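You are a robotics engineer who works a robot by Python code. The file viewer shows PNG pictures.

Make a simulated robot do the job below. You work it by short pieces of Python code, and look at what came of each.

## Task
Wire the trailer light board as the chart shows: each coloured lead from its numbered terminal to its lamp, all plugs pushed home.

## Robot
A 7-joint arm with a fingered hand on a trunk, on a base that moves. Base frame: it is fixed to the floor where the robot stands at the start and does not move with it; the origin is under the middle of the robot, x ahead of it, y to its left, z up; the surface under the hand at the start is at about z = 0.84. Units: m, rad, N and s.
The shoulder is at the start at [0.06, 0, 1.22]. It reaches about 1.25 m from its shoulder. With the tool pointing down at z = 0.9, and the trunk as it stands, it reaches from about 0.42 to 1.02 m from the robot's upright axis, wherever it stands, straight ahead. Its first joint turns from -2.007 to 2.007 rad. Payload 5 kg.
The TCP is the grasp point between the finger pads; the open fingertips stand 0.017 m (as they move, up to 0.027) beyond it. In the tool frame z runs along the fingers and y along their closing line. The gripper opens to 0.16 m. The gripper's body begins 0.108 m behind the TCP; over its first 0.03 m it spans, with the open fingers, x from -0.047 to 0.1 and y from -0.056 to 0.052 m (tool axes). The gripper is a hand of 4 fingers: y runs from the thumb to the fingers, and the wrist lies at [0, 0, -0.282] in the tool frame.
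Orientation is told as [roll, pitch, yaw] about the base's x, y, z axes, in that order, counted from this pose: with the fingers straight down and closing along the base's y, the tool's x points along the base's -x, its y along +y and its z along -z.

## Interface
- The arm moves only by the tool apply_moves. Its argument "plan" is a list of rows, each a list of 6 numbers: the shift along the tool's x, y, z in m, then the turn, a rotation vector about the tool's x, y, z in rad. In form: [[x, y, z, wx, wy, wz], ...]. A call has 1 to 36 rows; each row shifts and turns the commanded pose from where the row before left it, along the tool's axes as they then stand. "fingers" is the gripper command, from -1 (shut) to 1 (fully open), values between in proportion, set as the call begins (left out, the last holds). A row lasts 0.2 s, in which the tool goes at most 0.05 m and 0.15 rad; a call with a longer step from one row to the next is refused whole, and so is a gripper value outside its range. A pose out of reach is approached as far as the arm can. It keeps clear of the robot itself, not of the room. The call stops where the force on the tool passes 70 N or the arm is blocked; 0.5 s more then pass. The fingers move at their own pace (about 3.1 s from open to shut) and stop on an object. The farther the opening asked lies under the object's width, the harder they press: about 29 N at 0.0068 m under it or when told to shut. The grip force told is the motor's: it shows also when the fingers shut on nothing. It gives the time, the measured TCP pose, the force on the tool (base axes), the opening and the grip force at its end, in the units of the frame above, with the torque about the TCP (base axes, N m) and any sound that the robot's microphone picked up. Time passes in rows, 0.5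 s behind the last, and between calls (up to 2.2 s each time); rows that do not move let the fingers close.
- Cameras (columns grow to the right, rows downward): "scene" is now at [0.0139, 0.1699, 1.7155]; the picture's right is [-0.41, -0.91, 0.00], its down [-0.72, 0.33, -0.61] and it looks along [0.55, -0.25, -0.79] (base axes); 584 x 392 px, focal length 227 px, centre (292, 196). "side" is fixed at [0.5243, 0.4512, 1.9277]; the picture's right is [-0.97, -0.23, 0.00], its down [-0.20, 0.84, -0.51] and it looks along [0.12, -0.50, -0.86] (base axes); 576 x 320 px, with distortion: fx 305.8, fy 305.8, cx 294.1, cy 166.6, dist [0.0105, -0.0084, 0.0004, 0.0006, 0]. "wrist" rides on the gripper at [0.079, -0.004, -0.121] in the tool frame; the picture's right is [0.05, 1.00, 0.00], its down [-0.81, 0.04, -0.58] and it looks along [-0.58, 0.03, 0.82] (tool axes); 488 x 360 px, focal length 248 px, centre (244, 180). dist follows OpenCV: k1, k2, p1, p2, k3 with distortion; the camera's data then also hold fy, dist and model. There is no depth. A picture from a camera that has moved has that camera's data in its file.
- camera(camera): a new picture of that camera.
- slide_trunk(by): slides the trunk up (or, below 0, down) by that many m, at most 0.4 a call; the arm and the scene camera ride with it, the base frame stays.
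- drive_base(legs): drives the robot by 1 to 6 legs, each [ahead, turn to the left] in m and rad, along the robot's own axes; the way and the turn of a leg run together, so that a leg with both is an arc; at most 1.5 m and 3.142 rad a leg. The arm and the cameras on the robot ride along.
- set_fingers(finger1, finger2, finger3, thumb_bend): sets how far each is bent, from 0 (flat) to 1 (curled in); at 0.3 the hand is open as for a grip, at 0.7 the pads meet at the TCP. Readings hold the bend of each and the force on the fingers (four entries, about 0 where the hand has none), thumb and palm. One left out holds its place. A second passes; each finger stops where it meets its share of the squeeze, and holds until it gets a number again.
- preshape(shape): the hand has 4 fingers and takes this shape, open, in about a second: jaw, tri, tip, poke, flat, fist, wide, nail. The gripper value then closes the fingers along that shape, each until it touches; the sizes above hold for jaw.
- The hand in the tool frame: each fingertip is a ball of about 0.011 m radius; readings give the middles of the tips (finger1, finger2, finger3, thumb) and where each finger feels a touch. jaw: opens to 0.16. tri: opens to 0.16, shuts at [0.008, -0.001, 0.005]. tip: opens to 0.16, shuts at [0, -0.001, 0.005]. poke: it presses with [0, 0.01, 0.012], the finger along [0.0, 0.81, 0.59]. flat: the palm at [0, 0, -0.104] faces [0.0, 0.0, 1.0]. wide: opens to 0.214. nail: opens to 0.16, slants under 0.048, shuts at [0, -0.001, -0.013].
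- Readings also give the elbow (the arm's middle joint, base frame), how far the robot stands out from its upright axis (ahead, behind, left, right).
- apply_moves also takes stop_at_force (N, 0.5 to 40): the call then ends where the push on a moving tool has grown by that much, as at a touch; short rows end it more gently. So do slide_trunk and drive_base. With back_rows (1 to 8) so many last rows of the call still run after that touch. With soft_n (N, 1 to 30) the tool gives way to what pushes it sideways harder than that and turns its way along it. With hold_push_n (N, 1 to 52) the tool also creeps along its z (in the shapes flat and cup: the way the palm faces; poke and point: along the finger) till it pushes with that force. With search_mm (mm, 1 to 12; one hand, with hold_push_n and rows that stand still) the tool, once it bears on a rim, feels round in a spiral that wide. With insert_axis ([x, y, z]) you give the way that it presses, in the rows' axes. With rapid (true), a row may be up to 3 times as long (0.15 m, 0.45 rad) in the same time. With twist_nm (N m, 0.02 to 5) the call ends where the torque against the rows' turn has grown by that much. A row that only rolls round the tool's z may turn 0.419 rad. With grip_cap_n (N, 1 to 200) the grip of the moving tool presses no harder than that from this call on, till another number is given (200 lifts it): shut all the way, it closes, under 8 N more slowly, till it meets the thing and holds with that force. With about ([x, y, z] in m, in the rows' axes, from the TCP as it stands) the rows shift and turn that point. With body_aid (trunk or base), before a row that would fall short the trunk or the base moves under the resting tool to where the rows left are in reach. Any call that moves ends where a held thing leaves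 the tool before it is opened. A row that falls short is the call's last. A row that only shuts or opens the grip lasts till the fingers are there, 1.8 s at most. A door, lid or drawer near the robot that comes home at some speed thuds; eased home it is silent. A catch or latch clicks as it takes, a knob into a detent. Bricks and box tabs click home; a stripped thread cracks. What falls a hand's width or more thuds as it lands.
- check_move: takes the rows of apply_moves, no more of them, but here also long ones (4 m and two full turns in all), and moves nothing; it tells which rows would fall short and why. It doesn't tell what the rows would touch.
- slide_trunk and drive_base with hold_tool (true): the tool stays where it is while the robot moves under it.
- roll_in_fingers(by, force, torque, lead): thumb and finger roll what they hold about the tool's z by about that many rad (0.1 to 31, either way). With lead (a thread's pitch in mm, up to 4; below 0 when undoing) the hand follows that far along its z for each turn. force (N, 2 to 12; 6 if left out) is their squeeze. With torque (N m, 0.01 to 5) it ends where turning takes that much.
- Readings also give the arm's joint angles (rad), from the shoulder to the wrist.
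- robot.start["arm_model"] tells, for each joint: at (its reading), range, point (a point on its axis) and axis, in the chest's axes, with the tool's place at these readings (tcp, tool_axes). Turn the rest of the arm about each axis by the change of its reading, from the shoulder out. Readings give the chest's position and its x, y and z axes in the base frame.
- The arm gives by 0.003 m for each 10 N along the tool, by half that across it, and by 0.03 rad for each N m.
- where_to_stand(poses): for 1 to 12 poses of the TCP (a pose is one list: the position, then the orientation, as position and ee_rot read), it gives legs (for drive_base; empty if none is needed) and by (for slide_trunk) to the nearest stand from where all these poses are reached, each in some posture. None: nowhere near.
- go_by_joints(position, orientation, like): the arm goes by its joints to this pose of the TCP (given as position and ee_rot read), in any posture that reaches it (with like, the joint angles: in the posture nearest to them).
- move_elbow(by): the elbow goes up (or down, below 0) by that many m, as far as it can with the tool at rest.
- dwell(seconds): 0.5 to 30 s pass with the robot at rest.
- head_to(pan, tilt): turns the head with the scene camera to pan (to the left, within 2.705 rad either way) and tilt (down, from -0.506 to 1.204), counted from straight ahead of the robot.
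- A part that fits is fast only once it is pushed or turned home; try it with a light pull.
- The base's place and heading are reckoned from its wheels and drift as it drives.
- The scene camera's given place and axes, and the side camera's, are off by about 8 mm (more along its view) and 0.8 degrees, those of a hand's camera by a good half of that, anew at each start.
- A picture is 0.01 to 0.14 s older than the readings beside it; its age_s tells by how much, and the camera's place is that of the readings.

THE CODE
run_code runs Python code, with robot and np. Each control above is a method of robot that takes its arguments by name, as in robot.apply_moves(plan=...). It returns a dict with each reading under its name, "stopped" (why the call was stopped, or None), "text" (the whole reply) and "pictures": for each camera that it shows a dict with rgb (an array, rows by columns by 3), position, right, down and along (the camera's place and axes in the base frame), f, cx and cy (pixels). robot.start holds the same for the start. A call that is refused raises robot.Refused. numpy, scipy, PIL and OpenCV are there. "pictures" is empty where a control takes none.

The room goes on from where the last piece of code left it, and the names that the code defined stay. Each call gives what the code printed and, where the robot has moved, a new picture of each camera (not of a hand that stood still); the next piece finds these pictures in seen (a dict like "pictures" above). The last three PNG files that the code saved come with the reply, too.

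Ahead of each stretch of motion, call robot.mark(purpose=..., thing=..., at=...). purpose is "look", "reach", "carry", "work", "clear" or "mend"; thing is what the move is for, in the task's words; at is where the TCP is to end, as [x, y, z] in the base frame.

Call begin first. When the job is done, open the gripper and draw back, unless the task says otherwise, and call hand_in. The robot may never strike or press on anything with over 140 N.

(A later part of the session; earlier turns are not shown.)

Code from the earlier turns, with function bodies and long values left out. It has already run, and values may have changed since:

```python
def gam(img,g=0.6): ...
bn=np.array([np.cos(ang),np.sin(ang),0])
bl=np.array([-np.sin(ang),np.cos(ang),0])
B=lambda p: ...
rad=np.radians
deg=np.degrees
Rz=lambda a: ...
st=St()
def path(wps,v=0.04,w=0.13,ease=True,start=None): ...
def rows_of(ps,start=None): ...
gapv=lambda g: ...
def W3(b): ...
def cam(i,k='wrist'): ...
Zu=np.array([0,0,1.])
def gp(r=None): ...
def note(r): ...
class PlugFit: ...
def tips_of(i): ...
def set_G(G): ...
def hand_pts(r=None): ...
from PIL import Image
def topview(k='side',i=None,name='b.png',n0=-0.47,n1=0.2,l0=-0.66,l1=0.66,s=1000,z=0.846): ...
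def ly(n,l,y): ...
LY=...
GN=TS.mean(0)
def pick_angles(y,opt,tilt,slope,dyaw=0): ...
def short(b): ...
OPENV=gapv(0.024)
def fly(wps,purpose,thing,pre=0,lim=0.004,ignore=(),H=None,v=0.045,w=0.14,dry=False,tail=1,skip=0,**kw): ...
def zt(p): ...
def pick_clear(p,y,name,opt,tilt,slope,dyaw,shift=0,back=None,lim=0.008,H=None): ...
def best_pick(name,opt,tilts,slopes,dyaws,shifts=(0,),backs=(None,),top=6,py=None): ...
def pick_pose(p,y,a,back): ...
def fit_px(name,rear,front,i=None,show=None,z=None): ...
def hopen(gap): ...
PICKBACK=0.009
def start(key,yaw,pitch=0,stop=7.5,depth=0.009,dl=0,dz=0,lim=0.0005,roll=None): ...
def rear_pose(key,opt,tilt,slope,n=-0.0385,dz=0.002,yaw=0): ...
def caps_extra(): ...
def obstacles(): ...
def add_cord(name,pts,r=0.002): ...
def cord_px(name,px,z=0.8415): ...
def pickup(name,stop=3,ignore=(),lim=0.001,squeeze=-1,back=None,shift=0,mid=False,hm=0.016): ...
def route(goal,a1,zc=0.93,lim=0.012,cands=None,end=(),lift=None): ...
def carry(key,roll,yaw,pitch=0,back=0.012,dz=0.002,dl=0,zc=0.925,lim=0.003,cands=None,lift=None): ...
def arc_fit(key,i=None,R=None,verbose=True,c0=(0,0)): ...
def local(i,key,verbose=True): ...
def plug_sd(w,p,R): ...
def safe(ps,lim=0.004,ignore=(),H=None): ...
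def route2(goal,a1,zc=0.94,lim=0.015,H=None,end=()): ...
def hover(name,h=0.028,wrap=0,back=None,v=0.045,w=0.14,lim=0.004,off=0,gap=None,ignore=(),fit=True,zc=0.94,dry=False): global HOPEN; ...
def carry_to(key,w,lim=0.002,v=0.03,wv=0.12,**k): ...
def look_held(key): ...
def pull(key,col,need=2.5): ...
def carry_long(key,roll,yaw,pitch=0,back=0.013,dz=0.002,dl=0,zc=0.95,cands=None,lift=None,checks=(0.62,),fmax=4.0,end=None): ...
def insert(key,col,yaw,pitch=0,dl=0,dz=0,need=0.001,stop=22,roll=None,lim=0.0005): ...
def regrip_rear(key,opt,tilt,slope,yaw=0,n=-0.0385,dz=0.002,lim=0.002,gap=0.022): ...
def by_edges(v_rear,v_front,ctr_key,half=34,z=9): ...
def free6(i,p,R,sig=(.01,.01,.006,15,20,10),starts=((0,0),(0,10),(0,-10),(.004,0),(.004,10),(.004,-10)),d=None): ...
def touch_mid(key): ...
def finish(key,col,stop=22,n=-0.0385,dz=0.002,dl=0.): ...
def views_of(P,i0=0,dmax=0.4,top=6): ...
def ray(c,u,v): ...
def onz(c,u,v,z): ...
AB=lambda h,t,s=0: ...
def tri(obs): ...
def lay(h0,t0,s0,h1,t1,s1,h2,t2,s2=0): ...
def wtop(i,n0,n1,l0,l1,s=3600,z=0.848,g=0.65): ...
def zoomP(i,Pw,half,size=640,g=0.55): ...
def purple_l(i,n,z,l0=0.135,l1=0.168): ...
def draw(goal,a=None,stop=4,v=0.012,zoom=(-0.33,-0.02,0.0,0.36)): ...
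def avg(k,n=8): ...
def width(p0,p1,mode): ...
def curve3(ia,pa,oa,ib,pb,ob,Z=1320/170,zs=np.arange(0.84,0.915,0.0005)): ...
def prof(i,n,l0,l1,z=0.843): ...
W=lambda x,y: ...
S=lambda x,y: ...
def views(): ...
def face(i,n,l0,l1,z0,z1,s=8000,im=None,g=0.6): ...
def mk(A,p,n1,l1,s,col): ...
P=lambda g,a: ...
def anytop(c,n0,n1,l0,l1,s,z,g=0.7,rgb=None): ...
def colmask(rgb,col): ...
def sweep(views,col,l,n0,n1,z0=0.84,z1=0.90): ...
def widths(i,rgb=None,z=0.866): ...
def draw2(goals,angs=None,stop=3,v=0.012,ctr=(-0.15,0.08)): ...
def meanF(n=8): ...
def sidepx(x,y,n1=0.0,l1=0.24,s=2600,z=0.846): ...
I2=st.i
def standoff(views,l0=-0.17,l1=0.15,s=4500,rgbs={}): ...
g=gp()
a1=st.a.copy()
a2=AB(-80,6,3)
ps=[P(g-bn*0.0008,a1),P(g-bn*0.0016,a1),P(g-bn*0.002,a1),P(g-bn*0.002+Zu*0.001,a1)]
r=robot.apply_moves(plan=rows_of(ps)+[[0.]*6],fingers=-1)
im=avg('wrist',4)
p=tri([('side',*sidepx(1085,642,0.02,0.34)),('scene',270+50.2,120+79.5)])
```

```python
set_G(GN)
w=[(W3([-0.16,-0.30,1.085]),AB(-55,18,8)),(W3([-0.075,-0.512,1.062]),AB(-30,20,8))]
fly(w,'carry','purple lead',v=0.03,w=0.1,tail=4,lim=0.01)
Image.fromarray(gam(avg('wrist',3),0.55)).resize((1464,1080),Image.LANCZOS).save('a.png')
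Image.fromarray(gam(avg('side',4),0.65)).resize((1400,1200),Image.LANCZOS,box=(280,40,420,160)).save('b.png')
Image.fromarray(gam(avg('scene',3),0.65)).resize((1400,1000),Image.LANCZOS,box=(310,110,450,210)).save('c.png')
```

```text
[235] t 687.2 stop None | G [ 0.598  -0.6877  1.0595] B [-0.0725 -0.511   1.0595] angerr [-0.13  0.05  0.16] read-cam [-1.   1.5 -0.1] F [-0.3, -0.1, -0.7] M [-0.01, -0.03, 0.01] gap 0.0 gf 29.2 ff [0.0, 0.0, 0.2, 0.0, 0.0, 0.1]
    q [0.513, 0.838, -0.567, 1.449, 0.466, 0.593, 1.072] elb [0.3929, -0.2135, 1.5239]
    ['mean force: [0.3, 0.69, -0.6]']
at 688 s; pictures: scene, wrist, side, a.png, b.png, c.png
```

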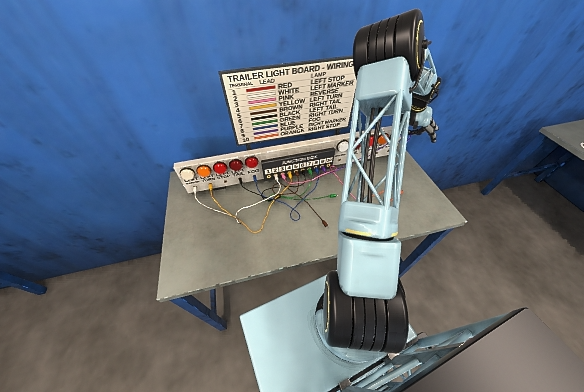

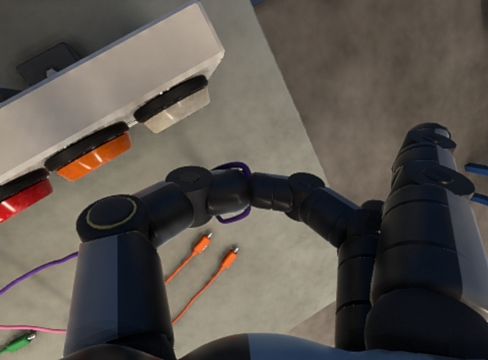

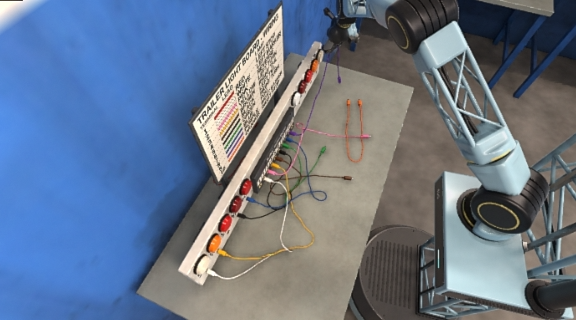

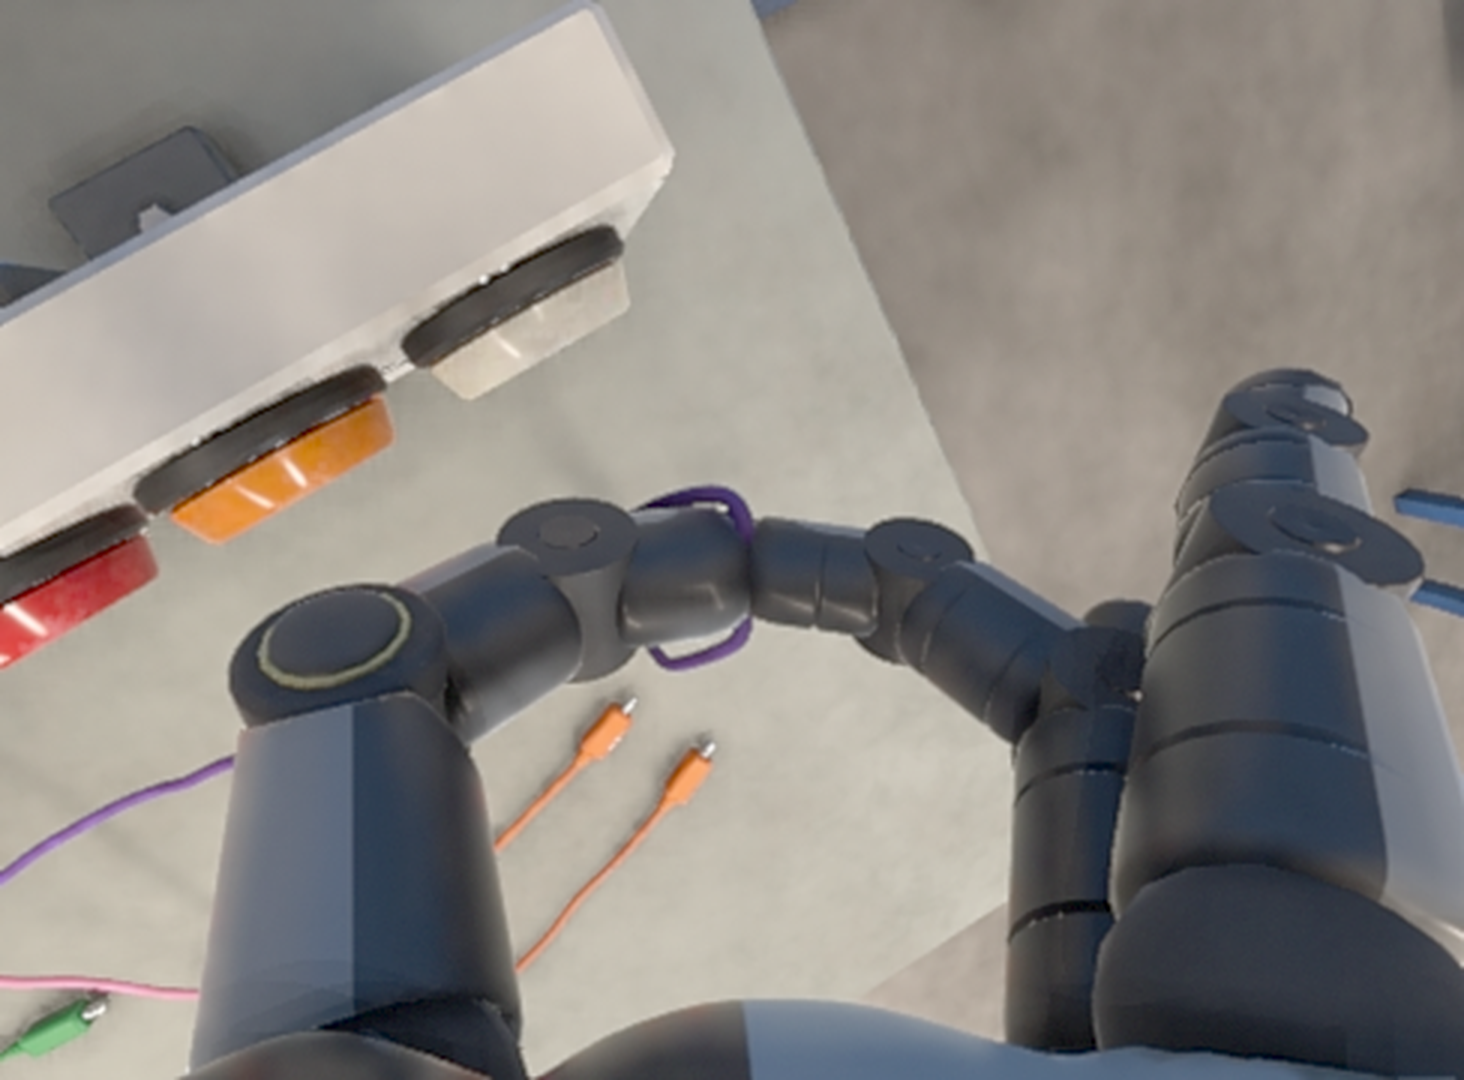

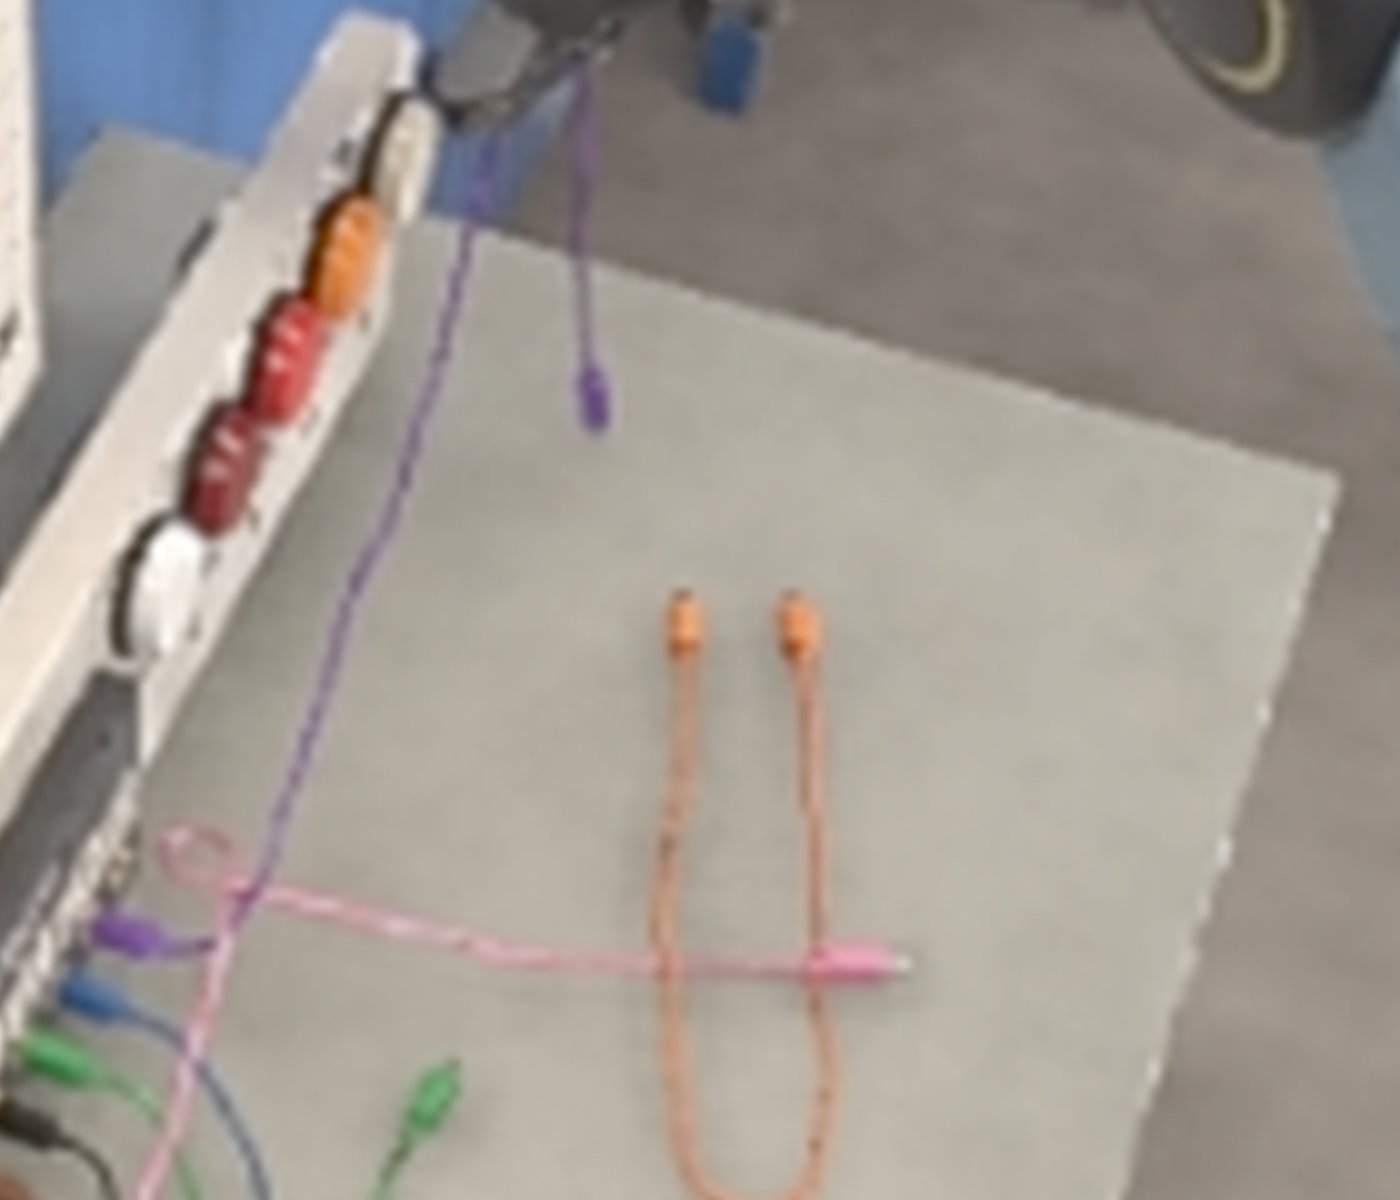

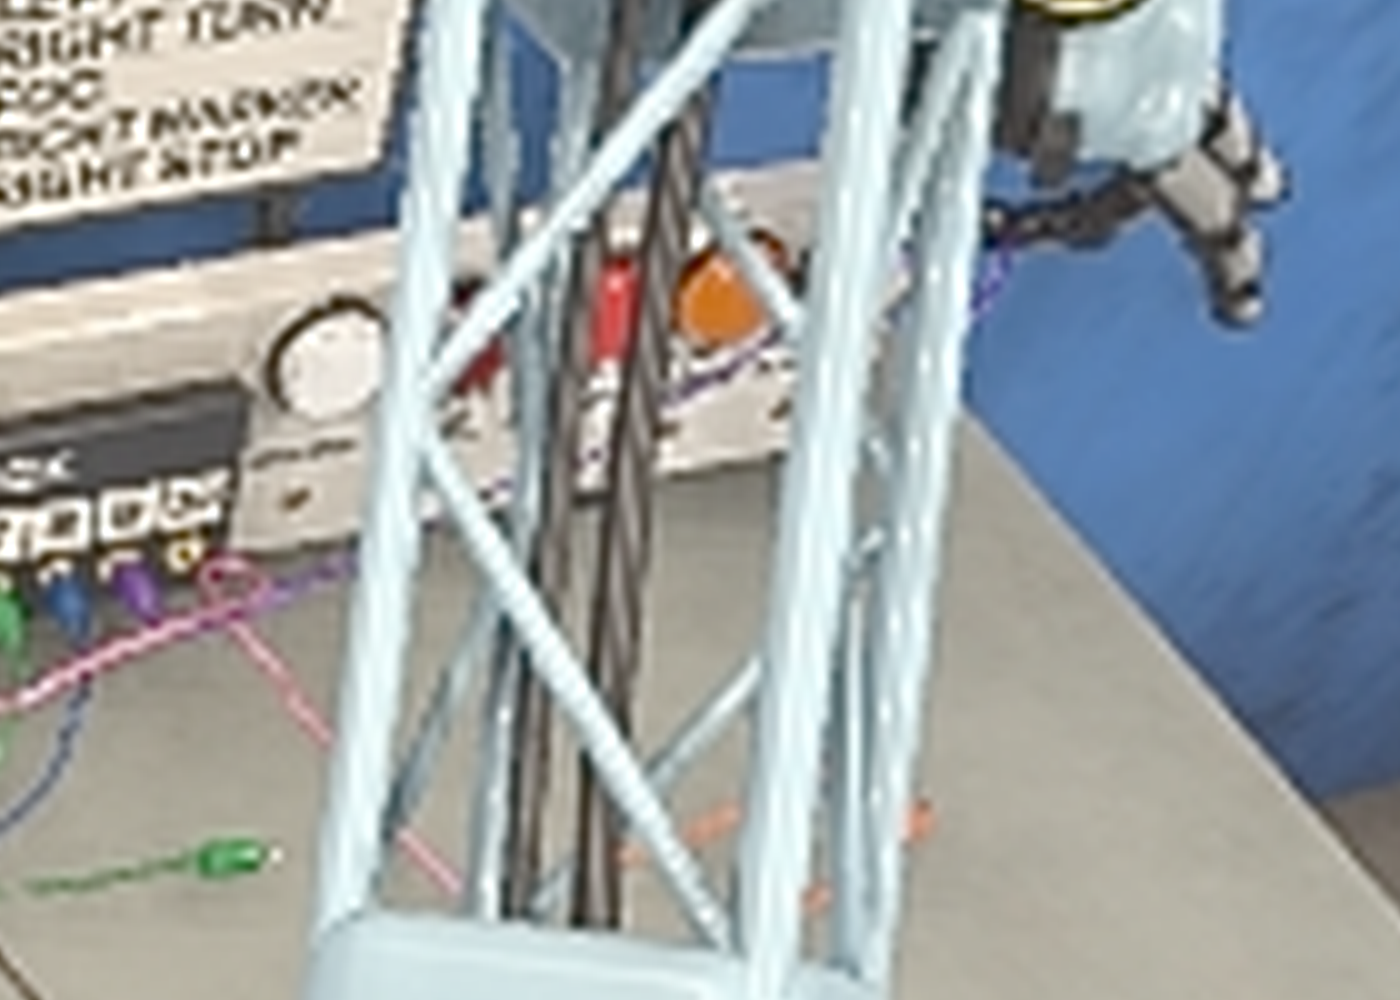

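```python
cs=cam(st.i,'side'); print(B(onz(cs,339.4,80,0.90)))
w=[(W3([-0.072,-0.512,1.025]),AB(-30,22,8)),(W3([-0.074,-0.475,1.005]),AB(-32,24,8)),(W3([-0.085,-0.415,0.96]),AB(-38,24,8)),(W3([-0.095,-0.365,0.91]),AB(-45,22,9)),(W3([-0.098,-0.35,0.885]),AB(-48,20,10))]
ps=path(w,0.02,0.08); print(short(safe(ps,0.015)))
fly(w,'carry','purple lead',v=0.02,w=0.08,tail=1,lim=0.005)
Image.fromarray(gam(avg('wrist',3),0.55)).resize((1464,1080),Image.LANCZOS).save('a.png')
Image.fromarray(gam(avg('side',4),0.65)).resize((1400,1200),Image.LANCZOS,box=(280,40,420,160)).save('b.png')
```

```text
[-0.1194 -0.4943  0.9   ]
{'th2-lampsR': 13.4, 'cam-lampsR': 2.7}
rows 15 NOT MOVED {'cam-lampsR': (0.0027, 14)} every row is in reach
fingertips at the last pose, as now bent (base frame): [[0.527, -0.603, 0.908], [0.592, -0.526, 0.889], [0.502, -0.554, 0.884], [0.605, -0.517, 0.887]]
Traceback (most recent call last):
  File "code311", line 4, in <module>
    fly(w,'carry','purple lead',v=0.02,w=0.08,tail=1,lim=0.005)
    ~~~^^^^^^^^^^^^^^^^^^^^^^^^^^^^^^^^^^^^^^^^^^^^^^^^^^^^^^^^
  File "code97", line 9, in fly
    raise SystemExit
SystemExit
at 688 s; pictures: scene, wrist, side
```

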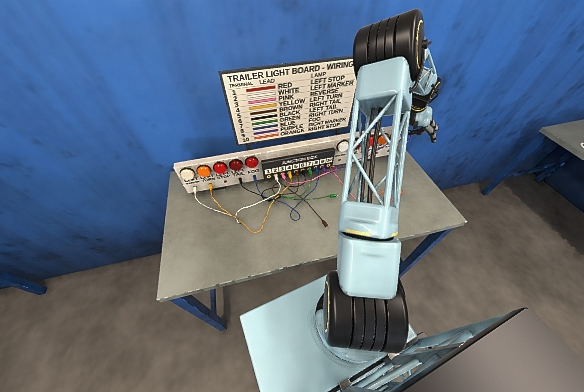

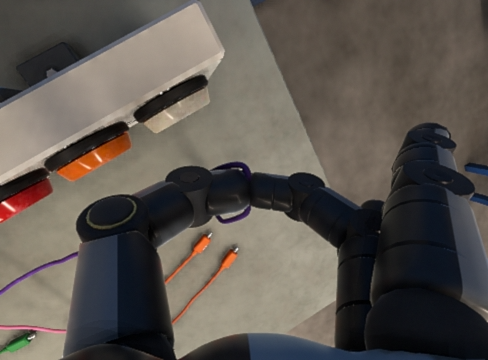

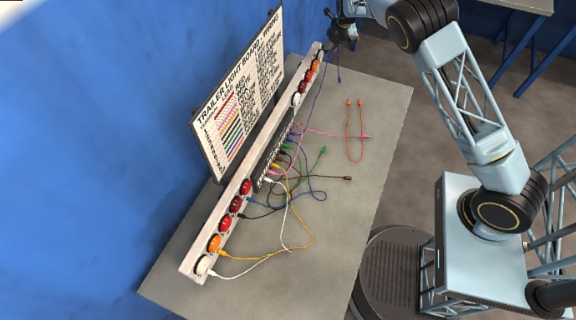

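```python
w=[(W3([-0.072,-0.512,1.025]),AB(-30,22,8)),(W3([-0.075,-0.475,1.005]),AB(-32,25,8)),(W3([-0.088,-0.415,0.96]),AB(-38,28,8)),(W3([-0.10,-0.365,0.91]),AB(-45,29,9)),(W3([-0.104,-0.35,0.885]),AB(-48,29,10))]
ps=path(w,0.02,0.08); print(short(safe(ps,0.015)))
fly(w,'carry','purple lead',v=0.02,w=0.08,tail=1,lim=0.005)
Image.fromarray(gam(avg('wrist',3),0.55)).resize((1464,1080),Image.LANCZOS).save('a.png')
Image.fromarray(gam(avg('side',4),0.65)).resize((1400,1200),Image.LANCZOS,box=(280,40,420,160)).save('b.png')
```

```text
{}
[236] t 691.8 stop None | G [ 0.5923 -0.5239  0.8872] B [-0.1061 -0.3505  0.8872] angerr [ 0.05 -0.01  0.43] read-cam [-0.8  0.2  0.1] F [0.1, -0.8, 0.3] M [-0.02, -0.01, 0.02] gap 0.0 gf 28.8 ff [0.1, 0.1, 0.0, 0.0, 0.0, 0.1]
    q [0.152, 0.981, -0.648, 1.854, 0.744, 0.101, 1.358] elb [0.4833, -0.0935, 1.4659]
at 692 s; pictures: scene, wrist, side, a.png, b.png
```

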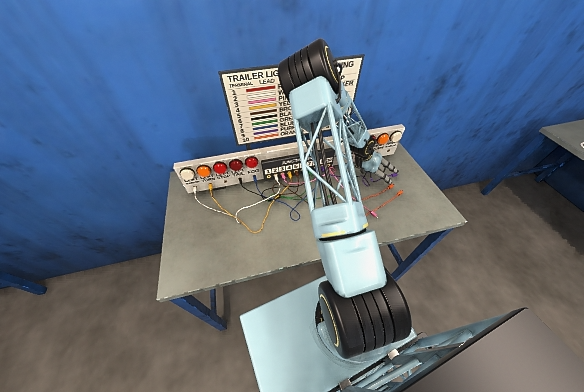

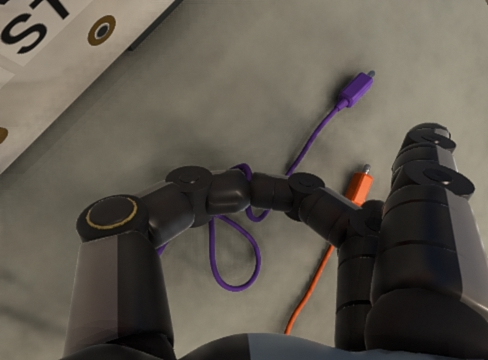

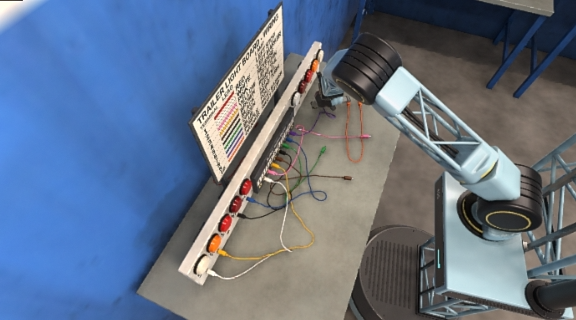

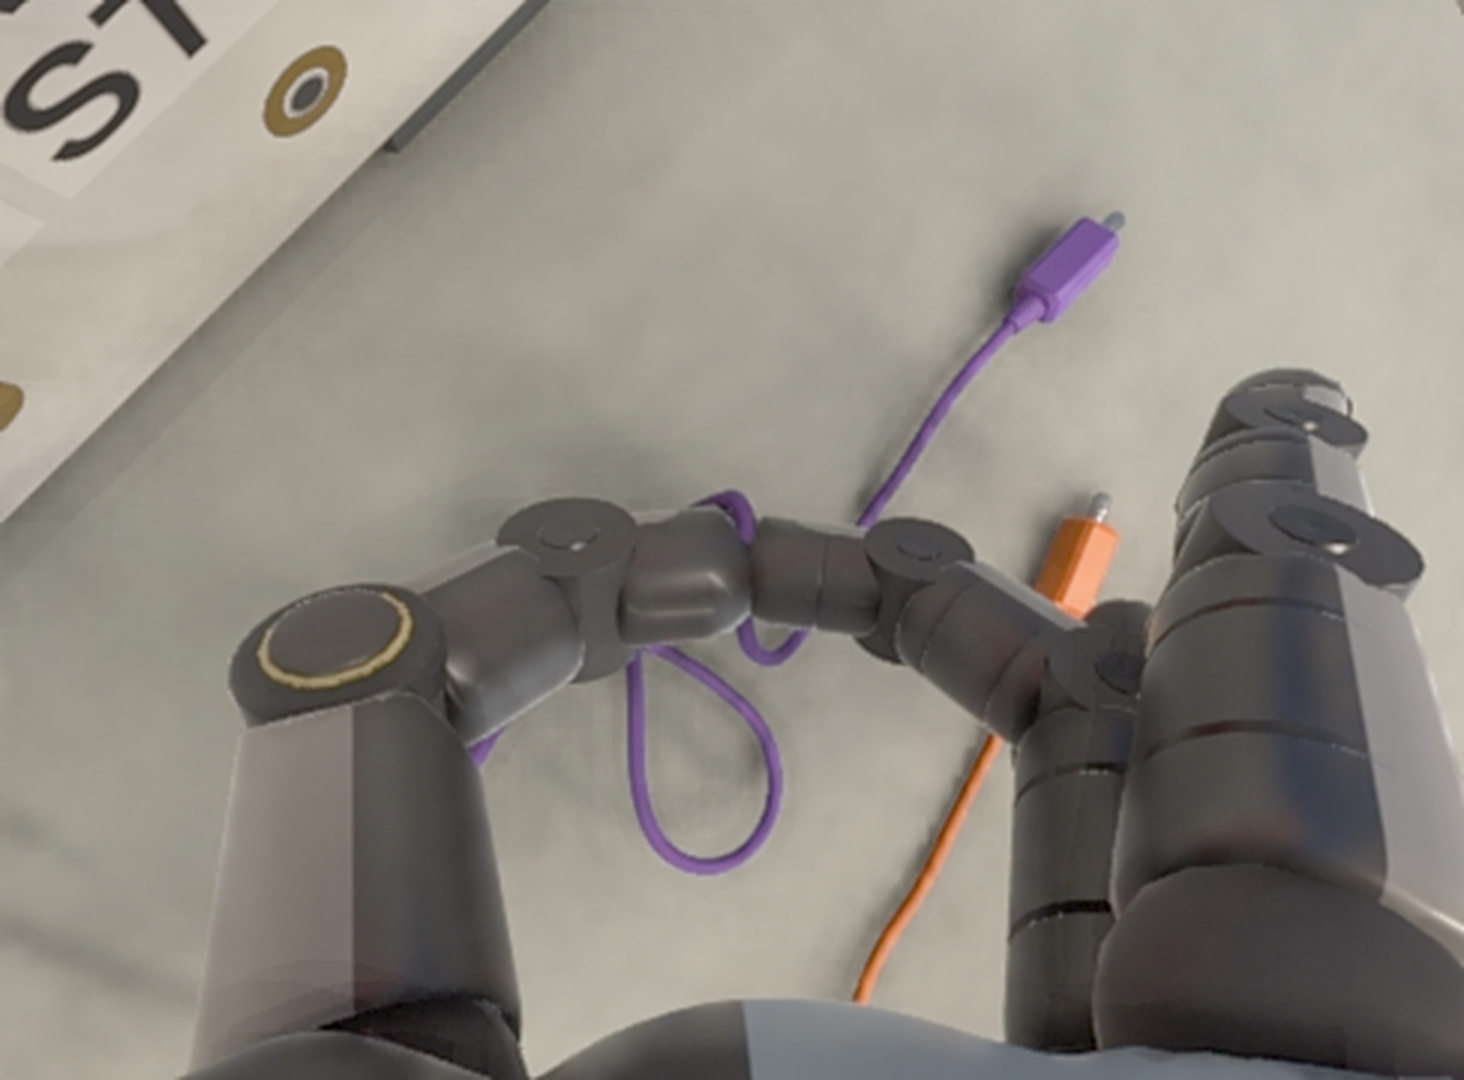

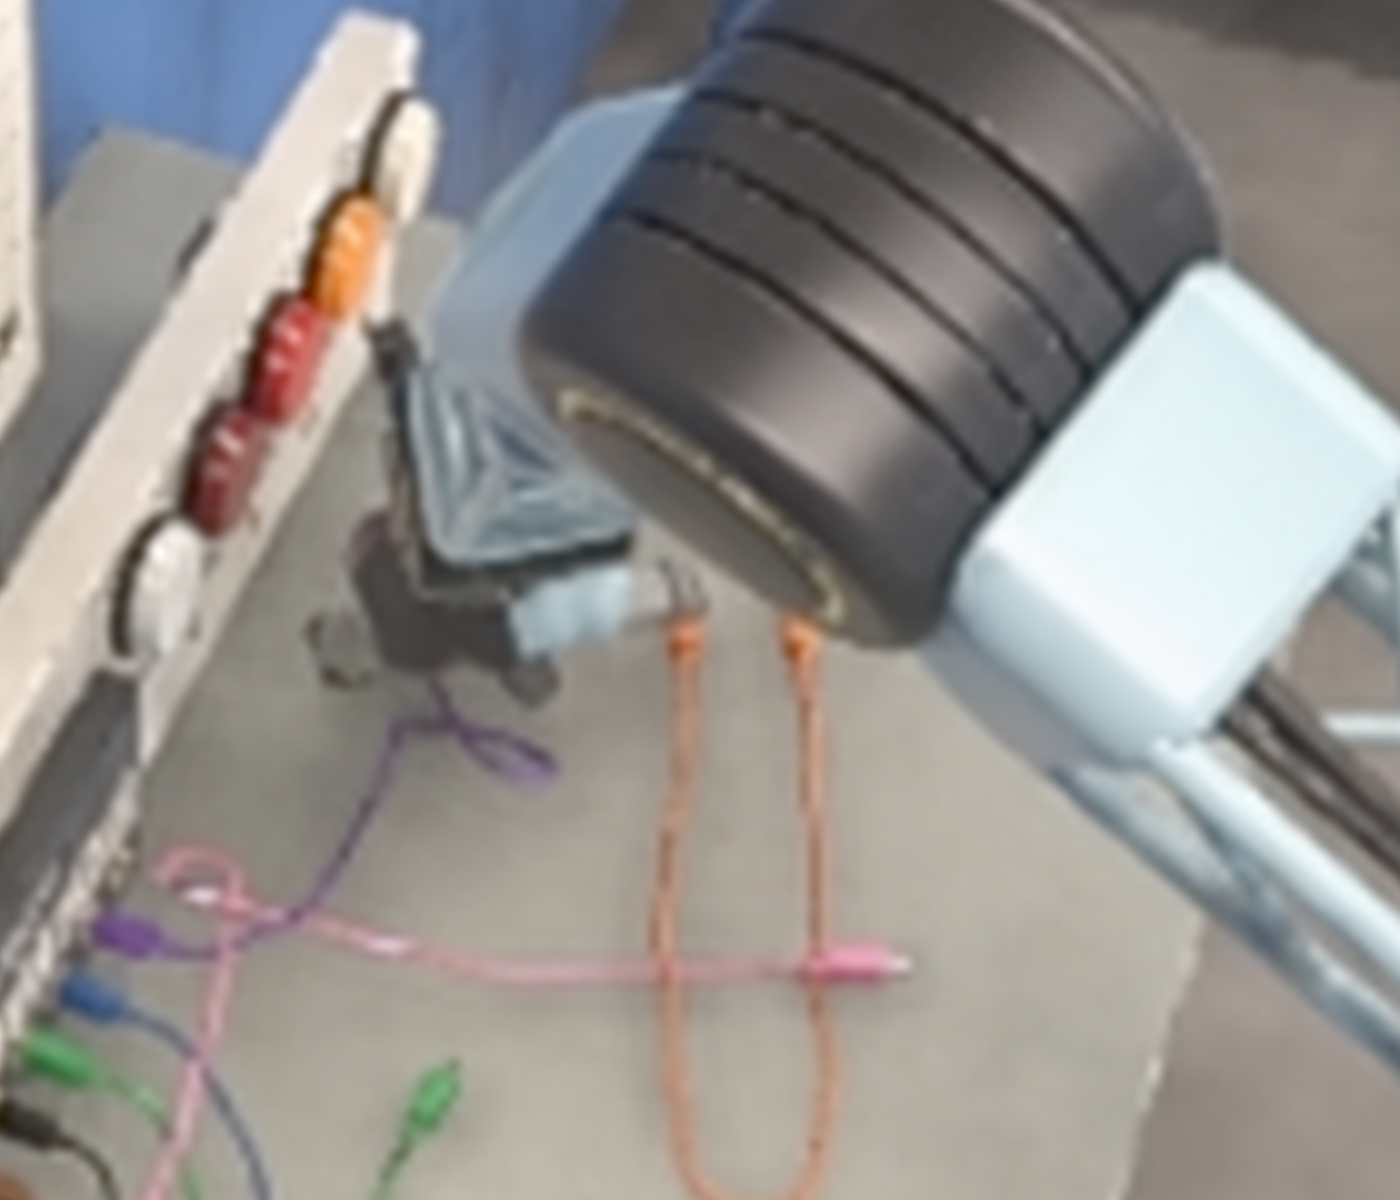

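```python
a1=fit_px('purple1',(1035/3,305/3),(1098/3,230/3),show='a.png')
c=cam(235)
fit_px('orange1',(590/3,750/3),(620/3,714/3),i=235,show='b.png'); fit_px('orange2',(675/3,798/3),(700/3,757/3),i=235,show='c.png')
LY.pop('pink1',None)
print(PICKBACK,OPENV,gapv(0.021))
HO=hopen(0.021); HOPEN=HO
best_pick('purple1','B',(34,39),(5,7,9),(0,10,20,-10),top=10)
```

```text
purple1 B [-0.1296 -0.4745  0.8477] yaw -111.4 cost 7664 moved mm None
orange1 B [-0.1936 -0.4186  0.847 ] yaw -78.9 cost 6694 moved mm [ 3.4  8.4 -0. ]
orange2 B [-0.2416 -0.4407  0.8468] yaw -73.2 cost 5340 moved mm [ 3.4  7.3 -0. ]
0.009 -0.7 -0.7375
(0.008, 34, 9, 20, 0, None, {})
(0.008, 39, 9, 20, 0, None, {})
(0.0073, 34, 7, 20, 0, None, {'f3-orange2': 7.3})
(0.0043, 39, 7, 20, 0, None, {'f3-orange2': 4.3})
(0.004, 34, 9, 10, 0, None, {'wrist-lampsR': 4.0, 'f3-orange2': 5.6})
(0.0029, 34, 5, 20, 0, None, {'f3-orange2': 2.9})
(0.0011, 34, 5, 0, 0, None, {'wrist-lampsR': 1.1, 'f3-orange2': 3.8})
(0.0008, 34, 7, 10, 0, None, {'f3-orange2': 0.8})
(0.0, 39, 5, 20, 0, None, {'f3-table': 6.3, 'f3-orange2': 0.0})
(-0.0017, 39, 7, 10, 0, None, {'wrist-lampsR': -0.0, 'f3-orange2': -1.7})
at 692 s; pictures: a.png, b.png, c.png
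```

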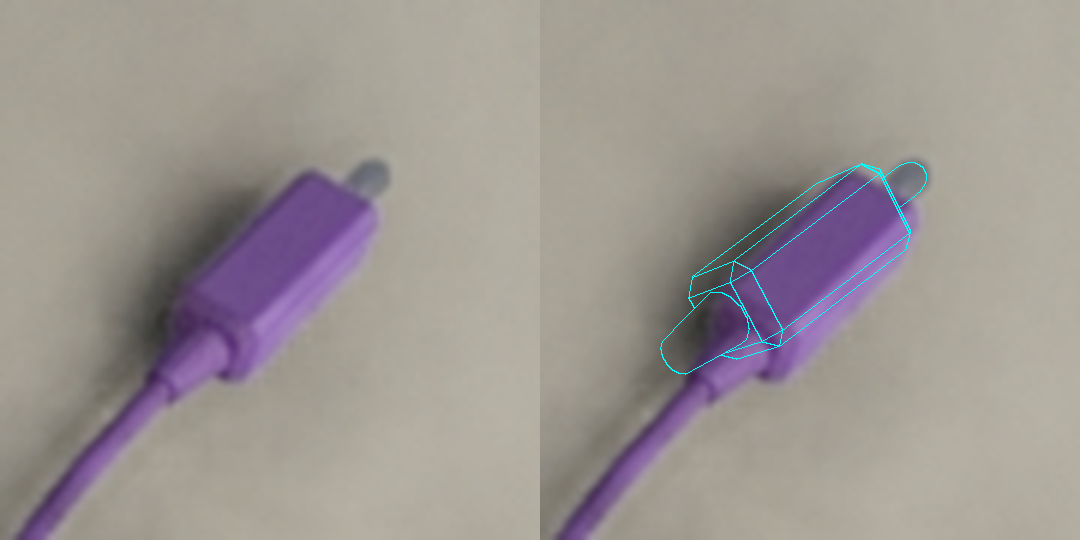

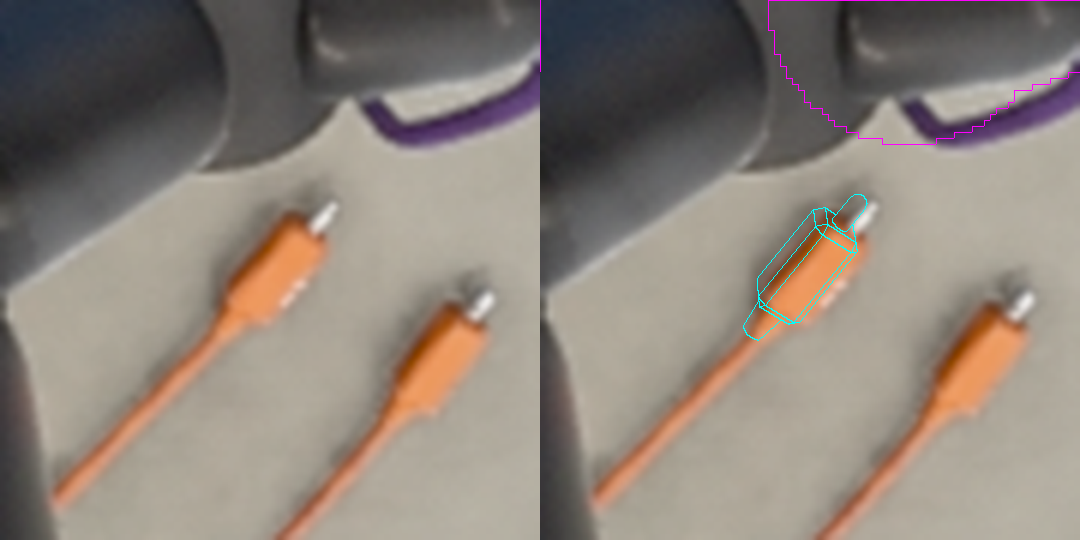

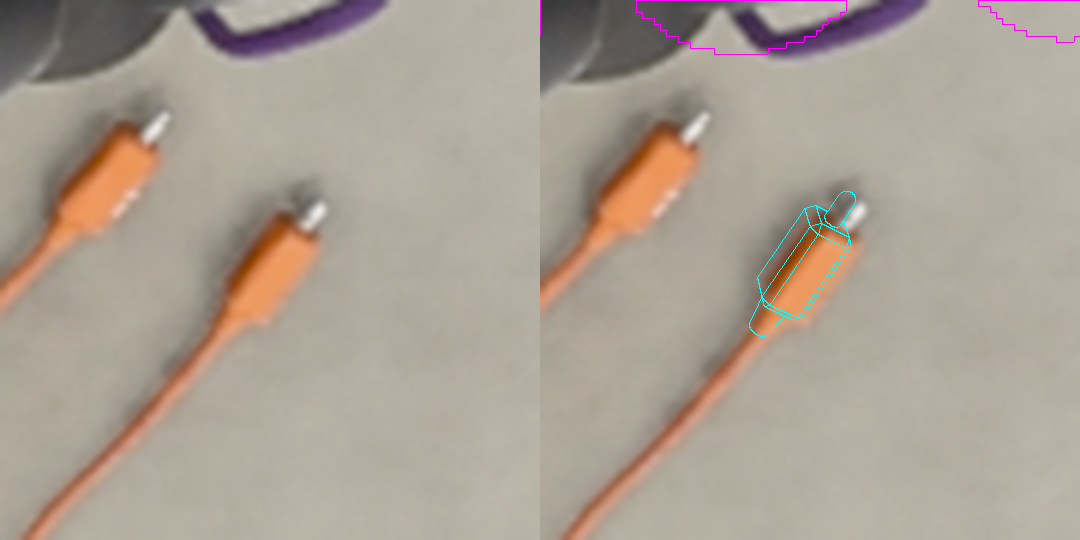

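```python
def by_px(name,rear,front,i=None,show='a.png',h=0.0065):
    i=st.i if i is None else i; c=cam(i); z0=0.8463
    p=(onz(c,*rear,z0)+onz(c,*front,z0))/2; z0=zt(p)+h
    a_,b_=onz(c,*rear,z0),onz(c,*front,z0); p=(a_+b_)/2; p[2]=zt(p)+0.0065; y=deg(np.arctan2(*(b_-a_)[1::-1])); LY[name]=(p,y)
    print(name,B(p),round(y,1),'len',round(np.linalg.norm(b_-a_),4))
    if show: PlugFit(i,p,Rz(rad(y)),tips_of(i),half=45).show(p,Rz(rad(y)),show,g=0.6)
by_px('purple1',(1031/3,305/3),(1100/3,232/3),show=None)
LY['orange1']=ly(-0.1965,-0.4205,-82); LY['orange2']=ly(-0.245,-0.442,-80)
st.pick=dict(opt='B',tilt=34,slope=9,dyaw=14); p,y=LY['purple1']; a=pick_angles(y,**st.pick); g=pick_pose(p,y,a,PICKBACK)+Zu*0.03
print(short(pick_clear(p,y,'purple1',**st.pick)))
fly([(gp()+Zu*0.028-bl*0.012-bn*0.004,st.a*0.9+a*0.1),(g+Zu*0.03+bl*0.035,st.a*0.3+a*0.7),(g,a)],'reach','purple lead',pre=2,H=HO,v=0.03,w=0.12,tail=2,fingers=gapv(0.021))
HOPEN=hand_pts()
Image.fromarray(gam(avg('wrist',3),0.55)).resize((1200,1200),Image.LANCZOS,box=(190,110,310,230)).save('a.png')
```

```text
purple1 [-0.1319 -0.4751  0.8477] -102.4 len 0.0295
{}
[237] t 695.2 stop None | G [ 0.5473 -0.6318  0.8842] B [-0.132  -0.4646  0.8842] angerr [ 0.39  0.11 -0.21] read-cam [-1.2  1.2  0. ] F [-0.4, -1.1, 0.7] M [0.01, 0.0, -0.04] gap 0.0223 gf 0.0 ff [0.0, 0.0, 0.1, 0.1, 0.0, 0.0]
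    q [0.082, 1.312, -1.038, 1.607, 0.845, 0.494, 1.885] elb [0.5429, -0.0755, 1.3222]
    ['mean force: [-0.18, -0.4, 0.3]']
at 695 s; pictures: scene, wrist, side, a.png
```

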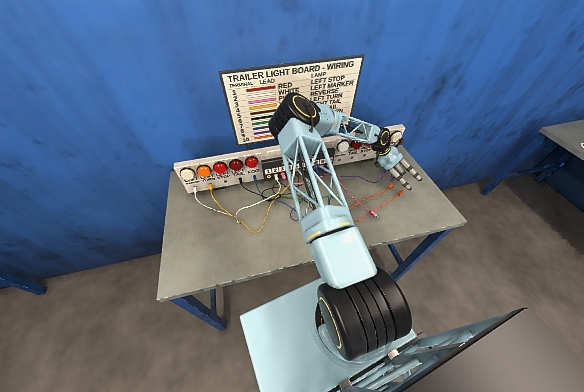

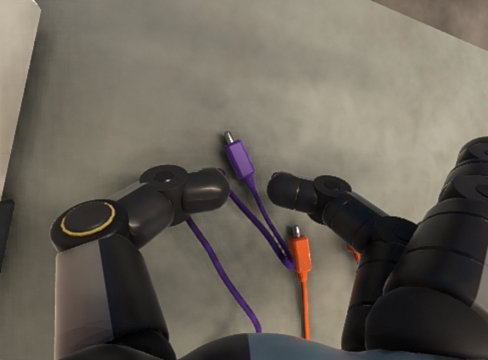

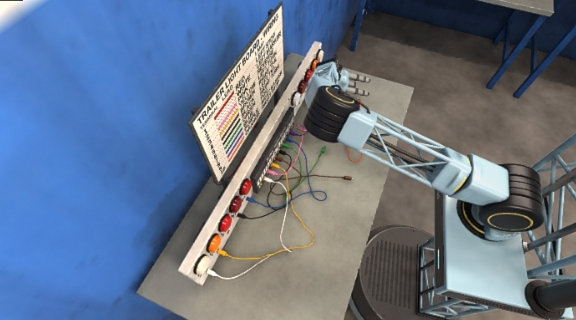

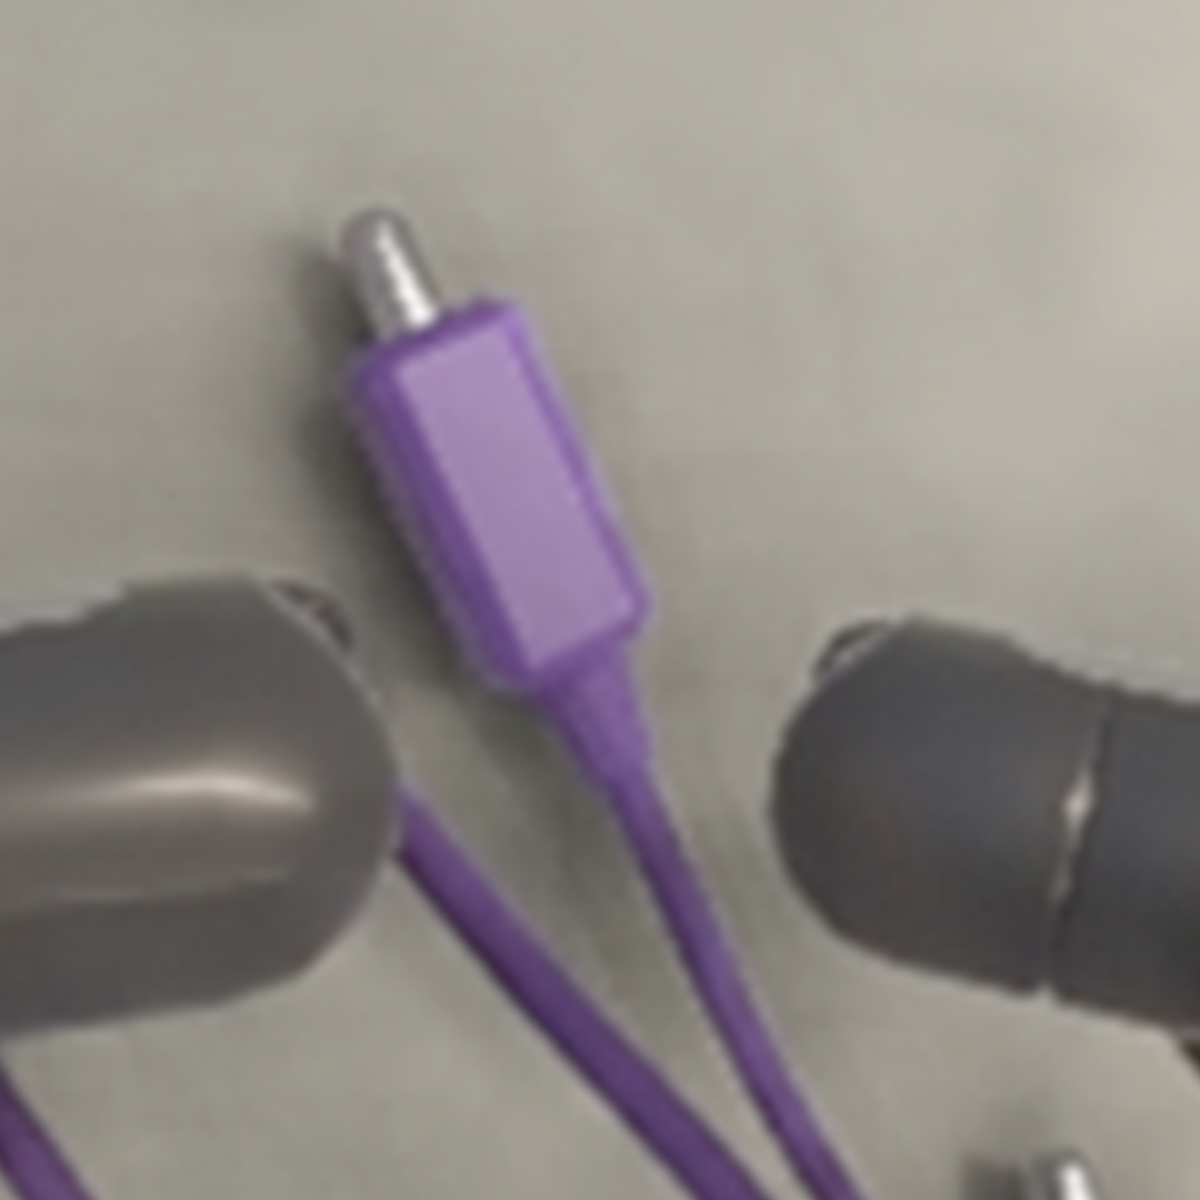

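```python
im=avg('wrist',4)
Image.fromarray(gam(im,0.5)).resize((1400,1260),Image.LANCZOS,box=(130,120,380,345)).save('a.png')
Image.fromarray(gam(avg('scene',4),0.6)).resize((1400,1000),Image.LANCZOS,box=(340,140,424,200)).save('c.png')
by_px('purple1',(190+58.0,110+66.0),(190+43.5,110+33.0),show='b.png')
```

```text
purple1 [-0.1329 -0.4851  0.8477] -64.2 len 0.0268
at 695 s; pictures: a.png, c.png, b.png
```

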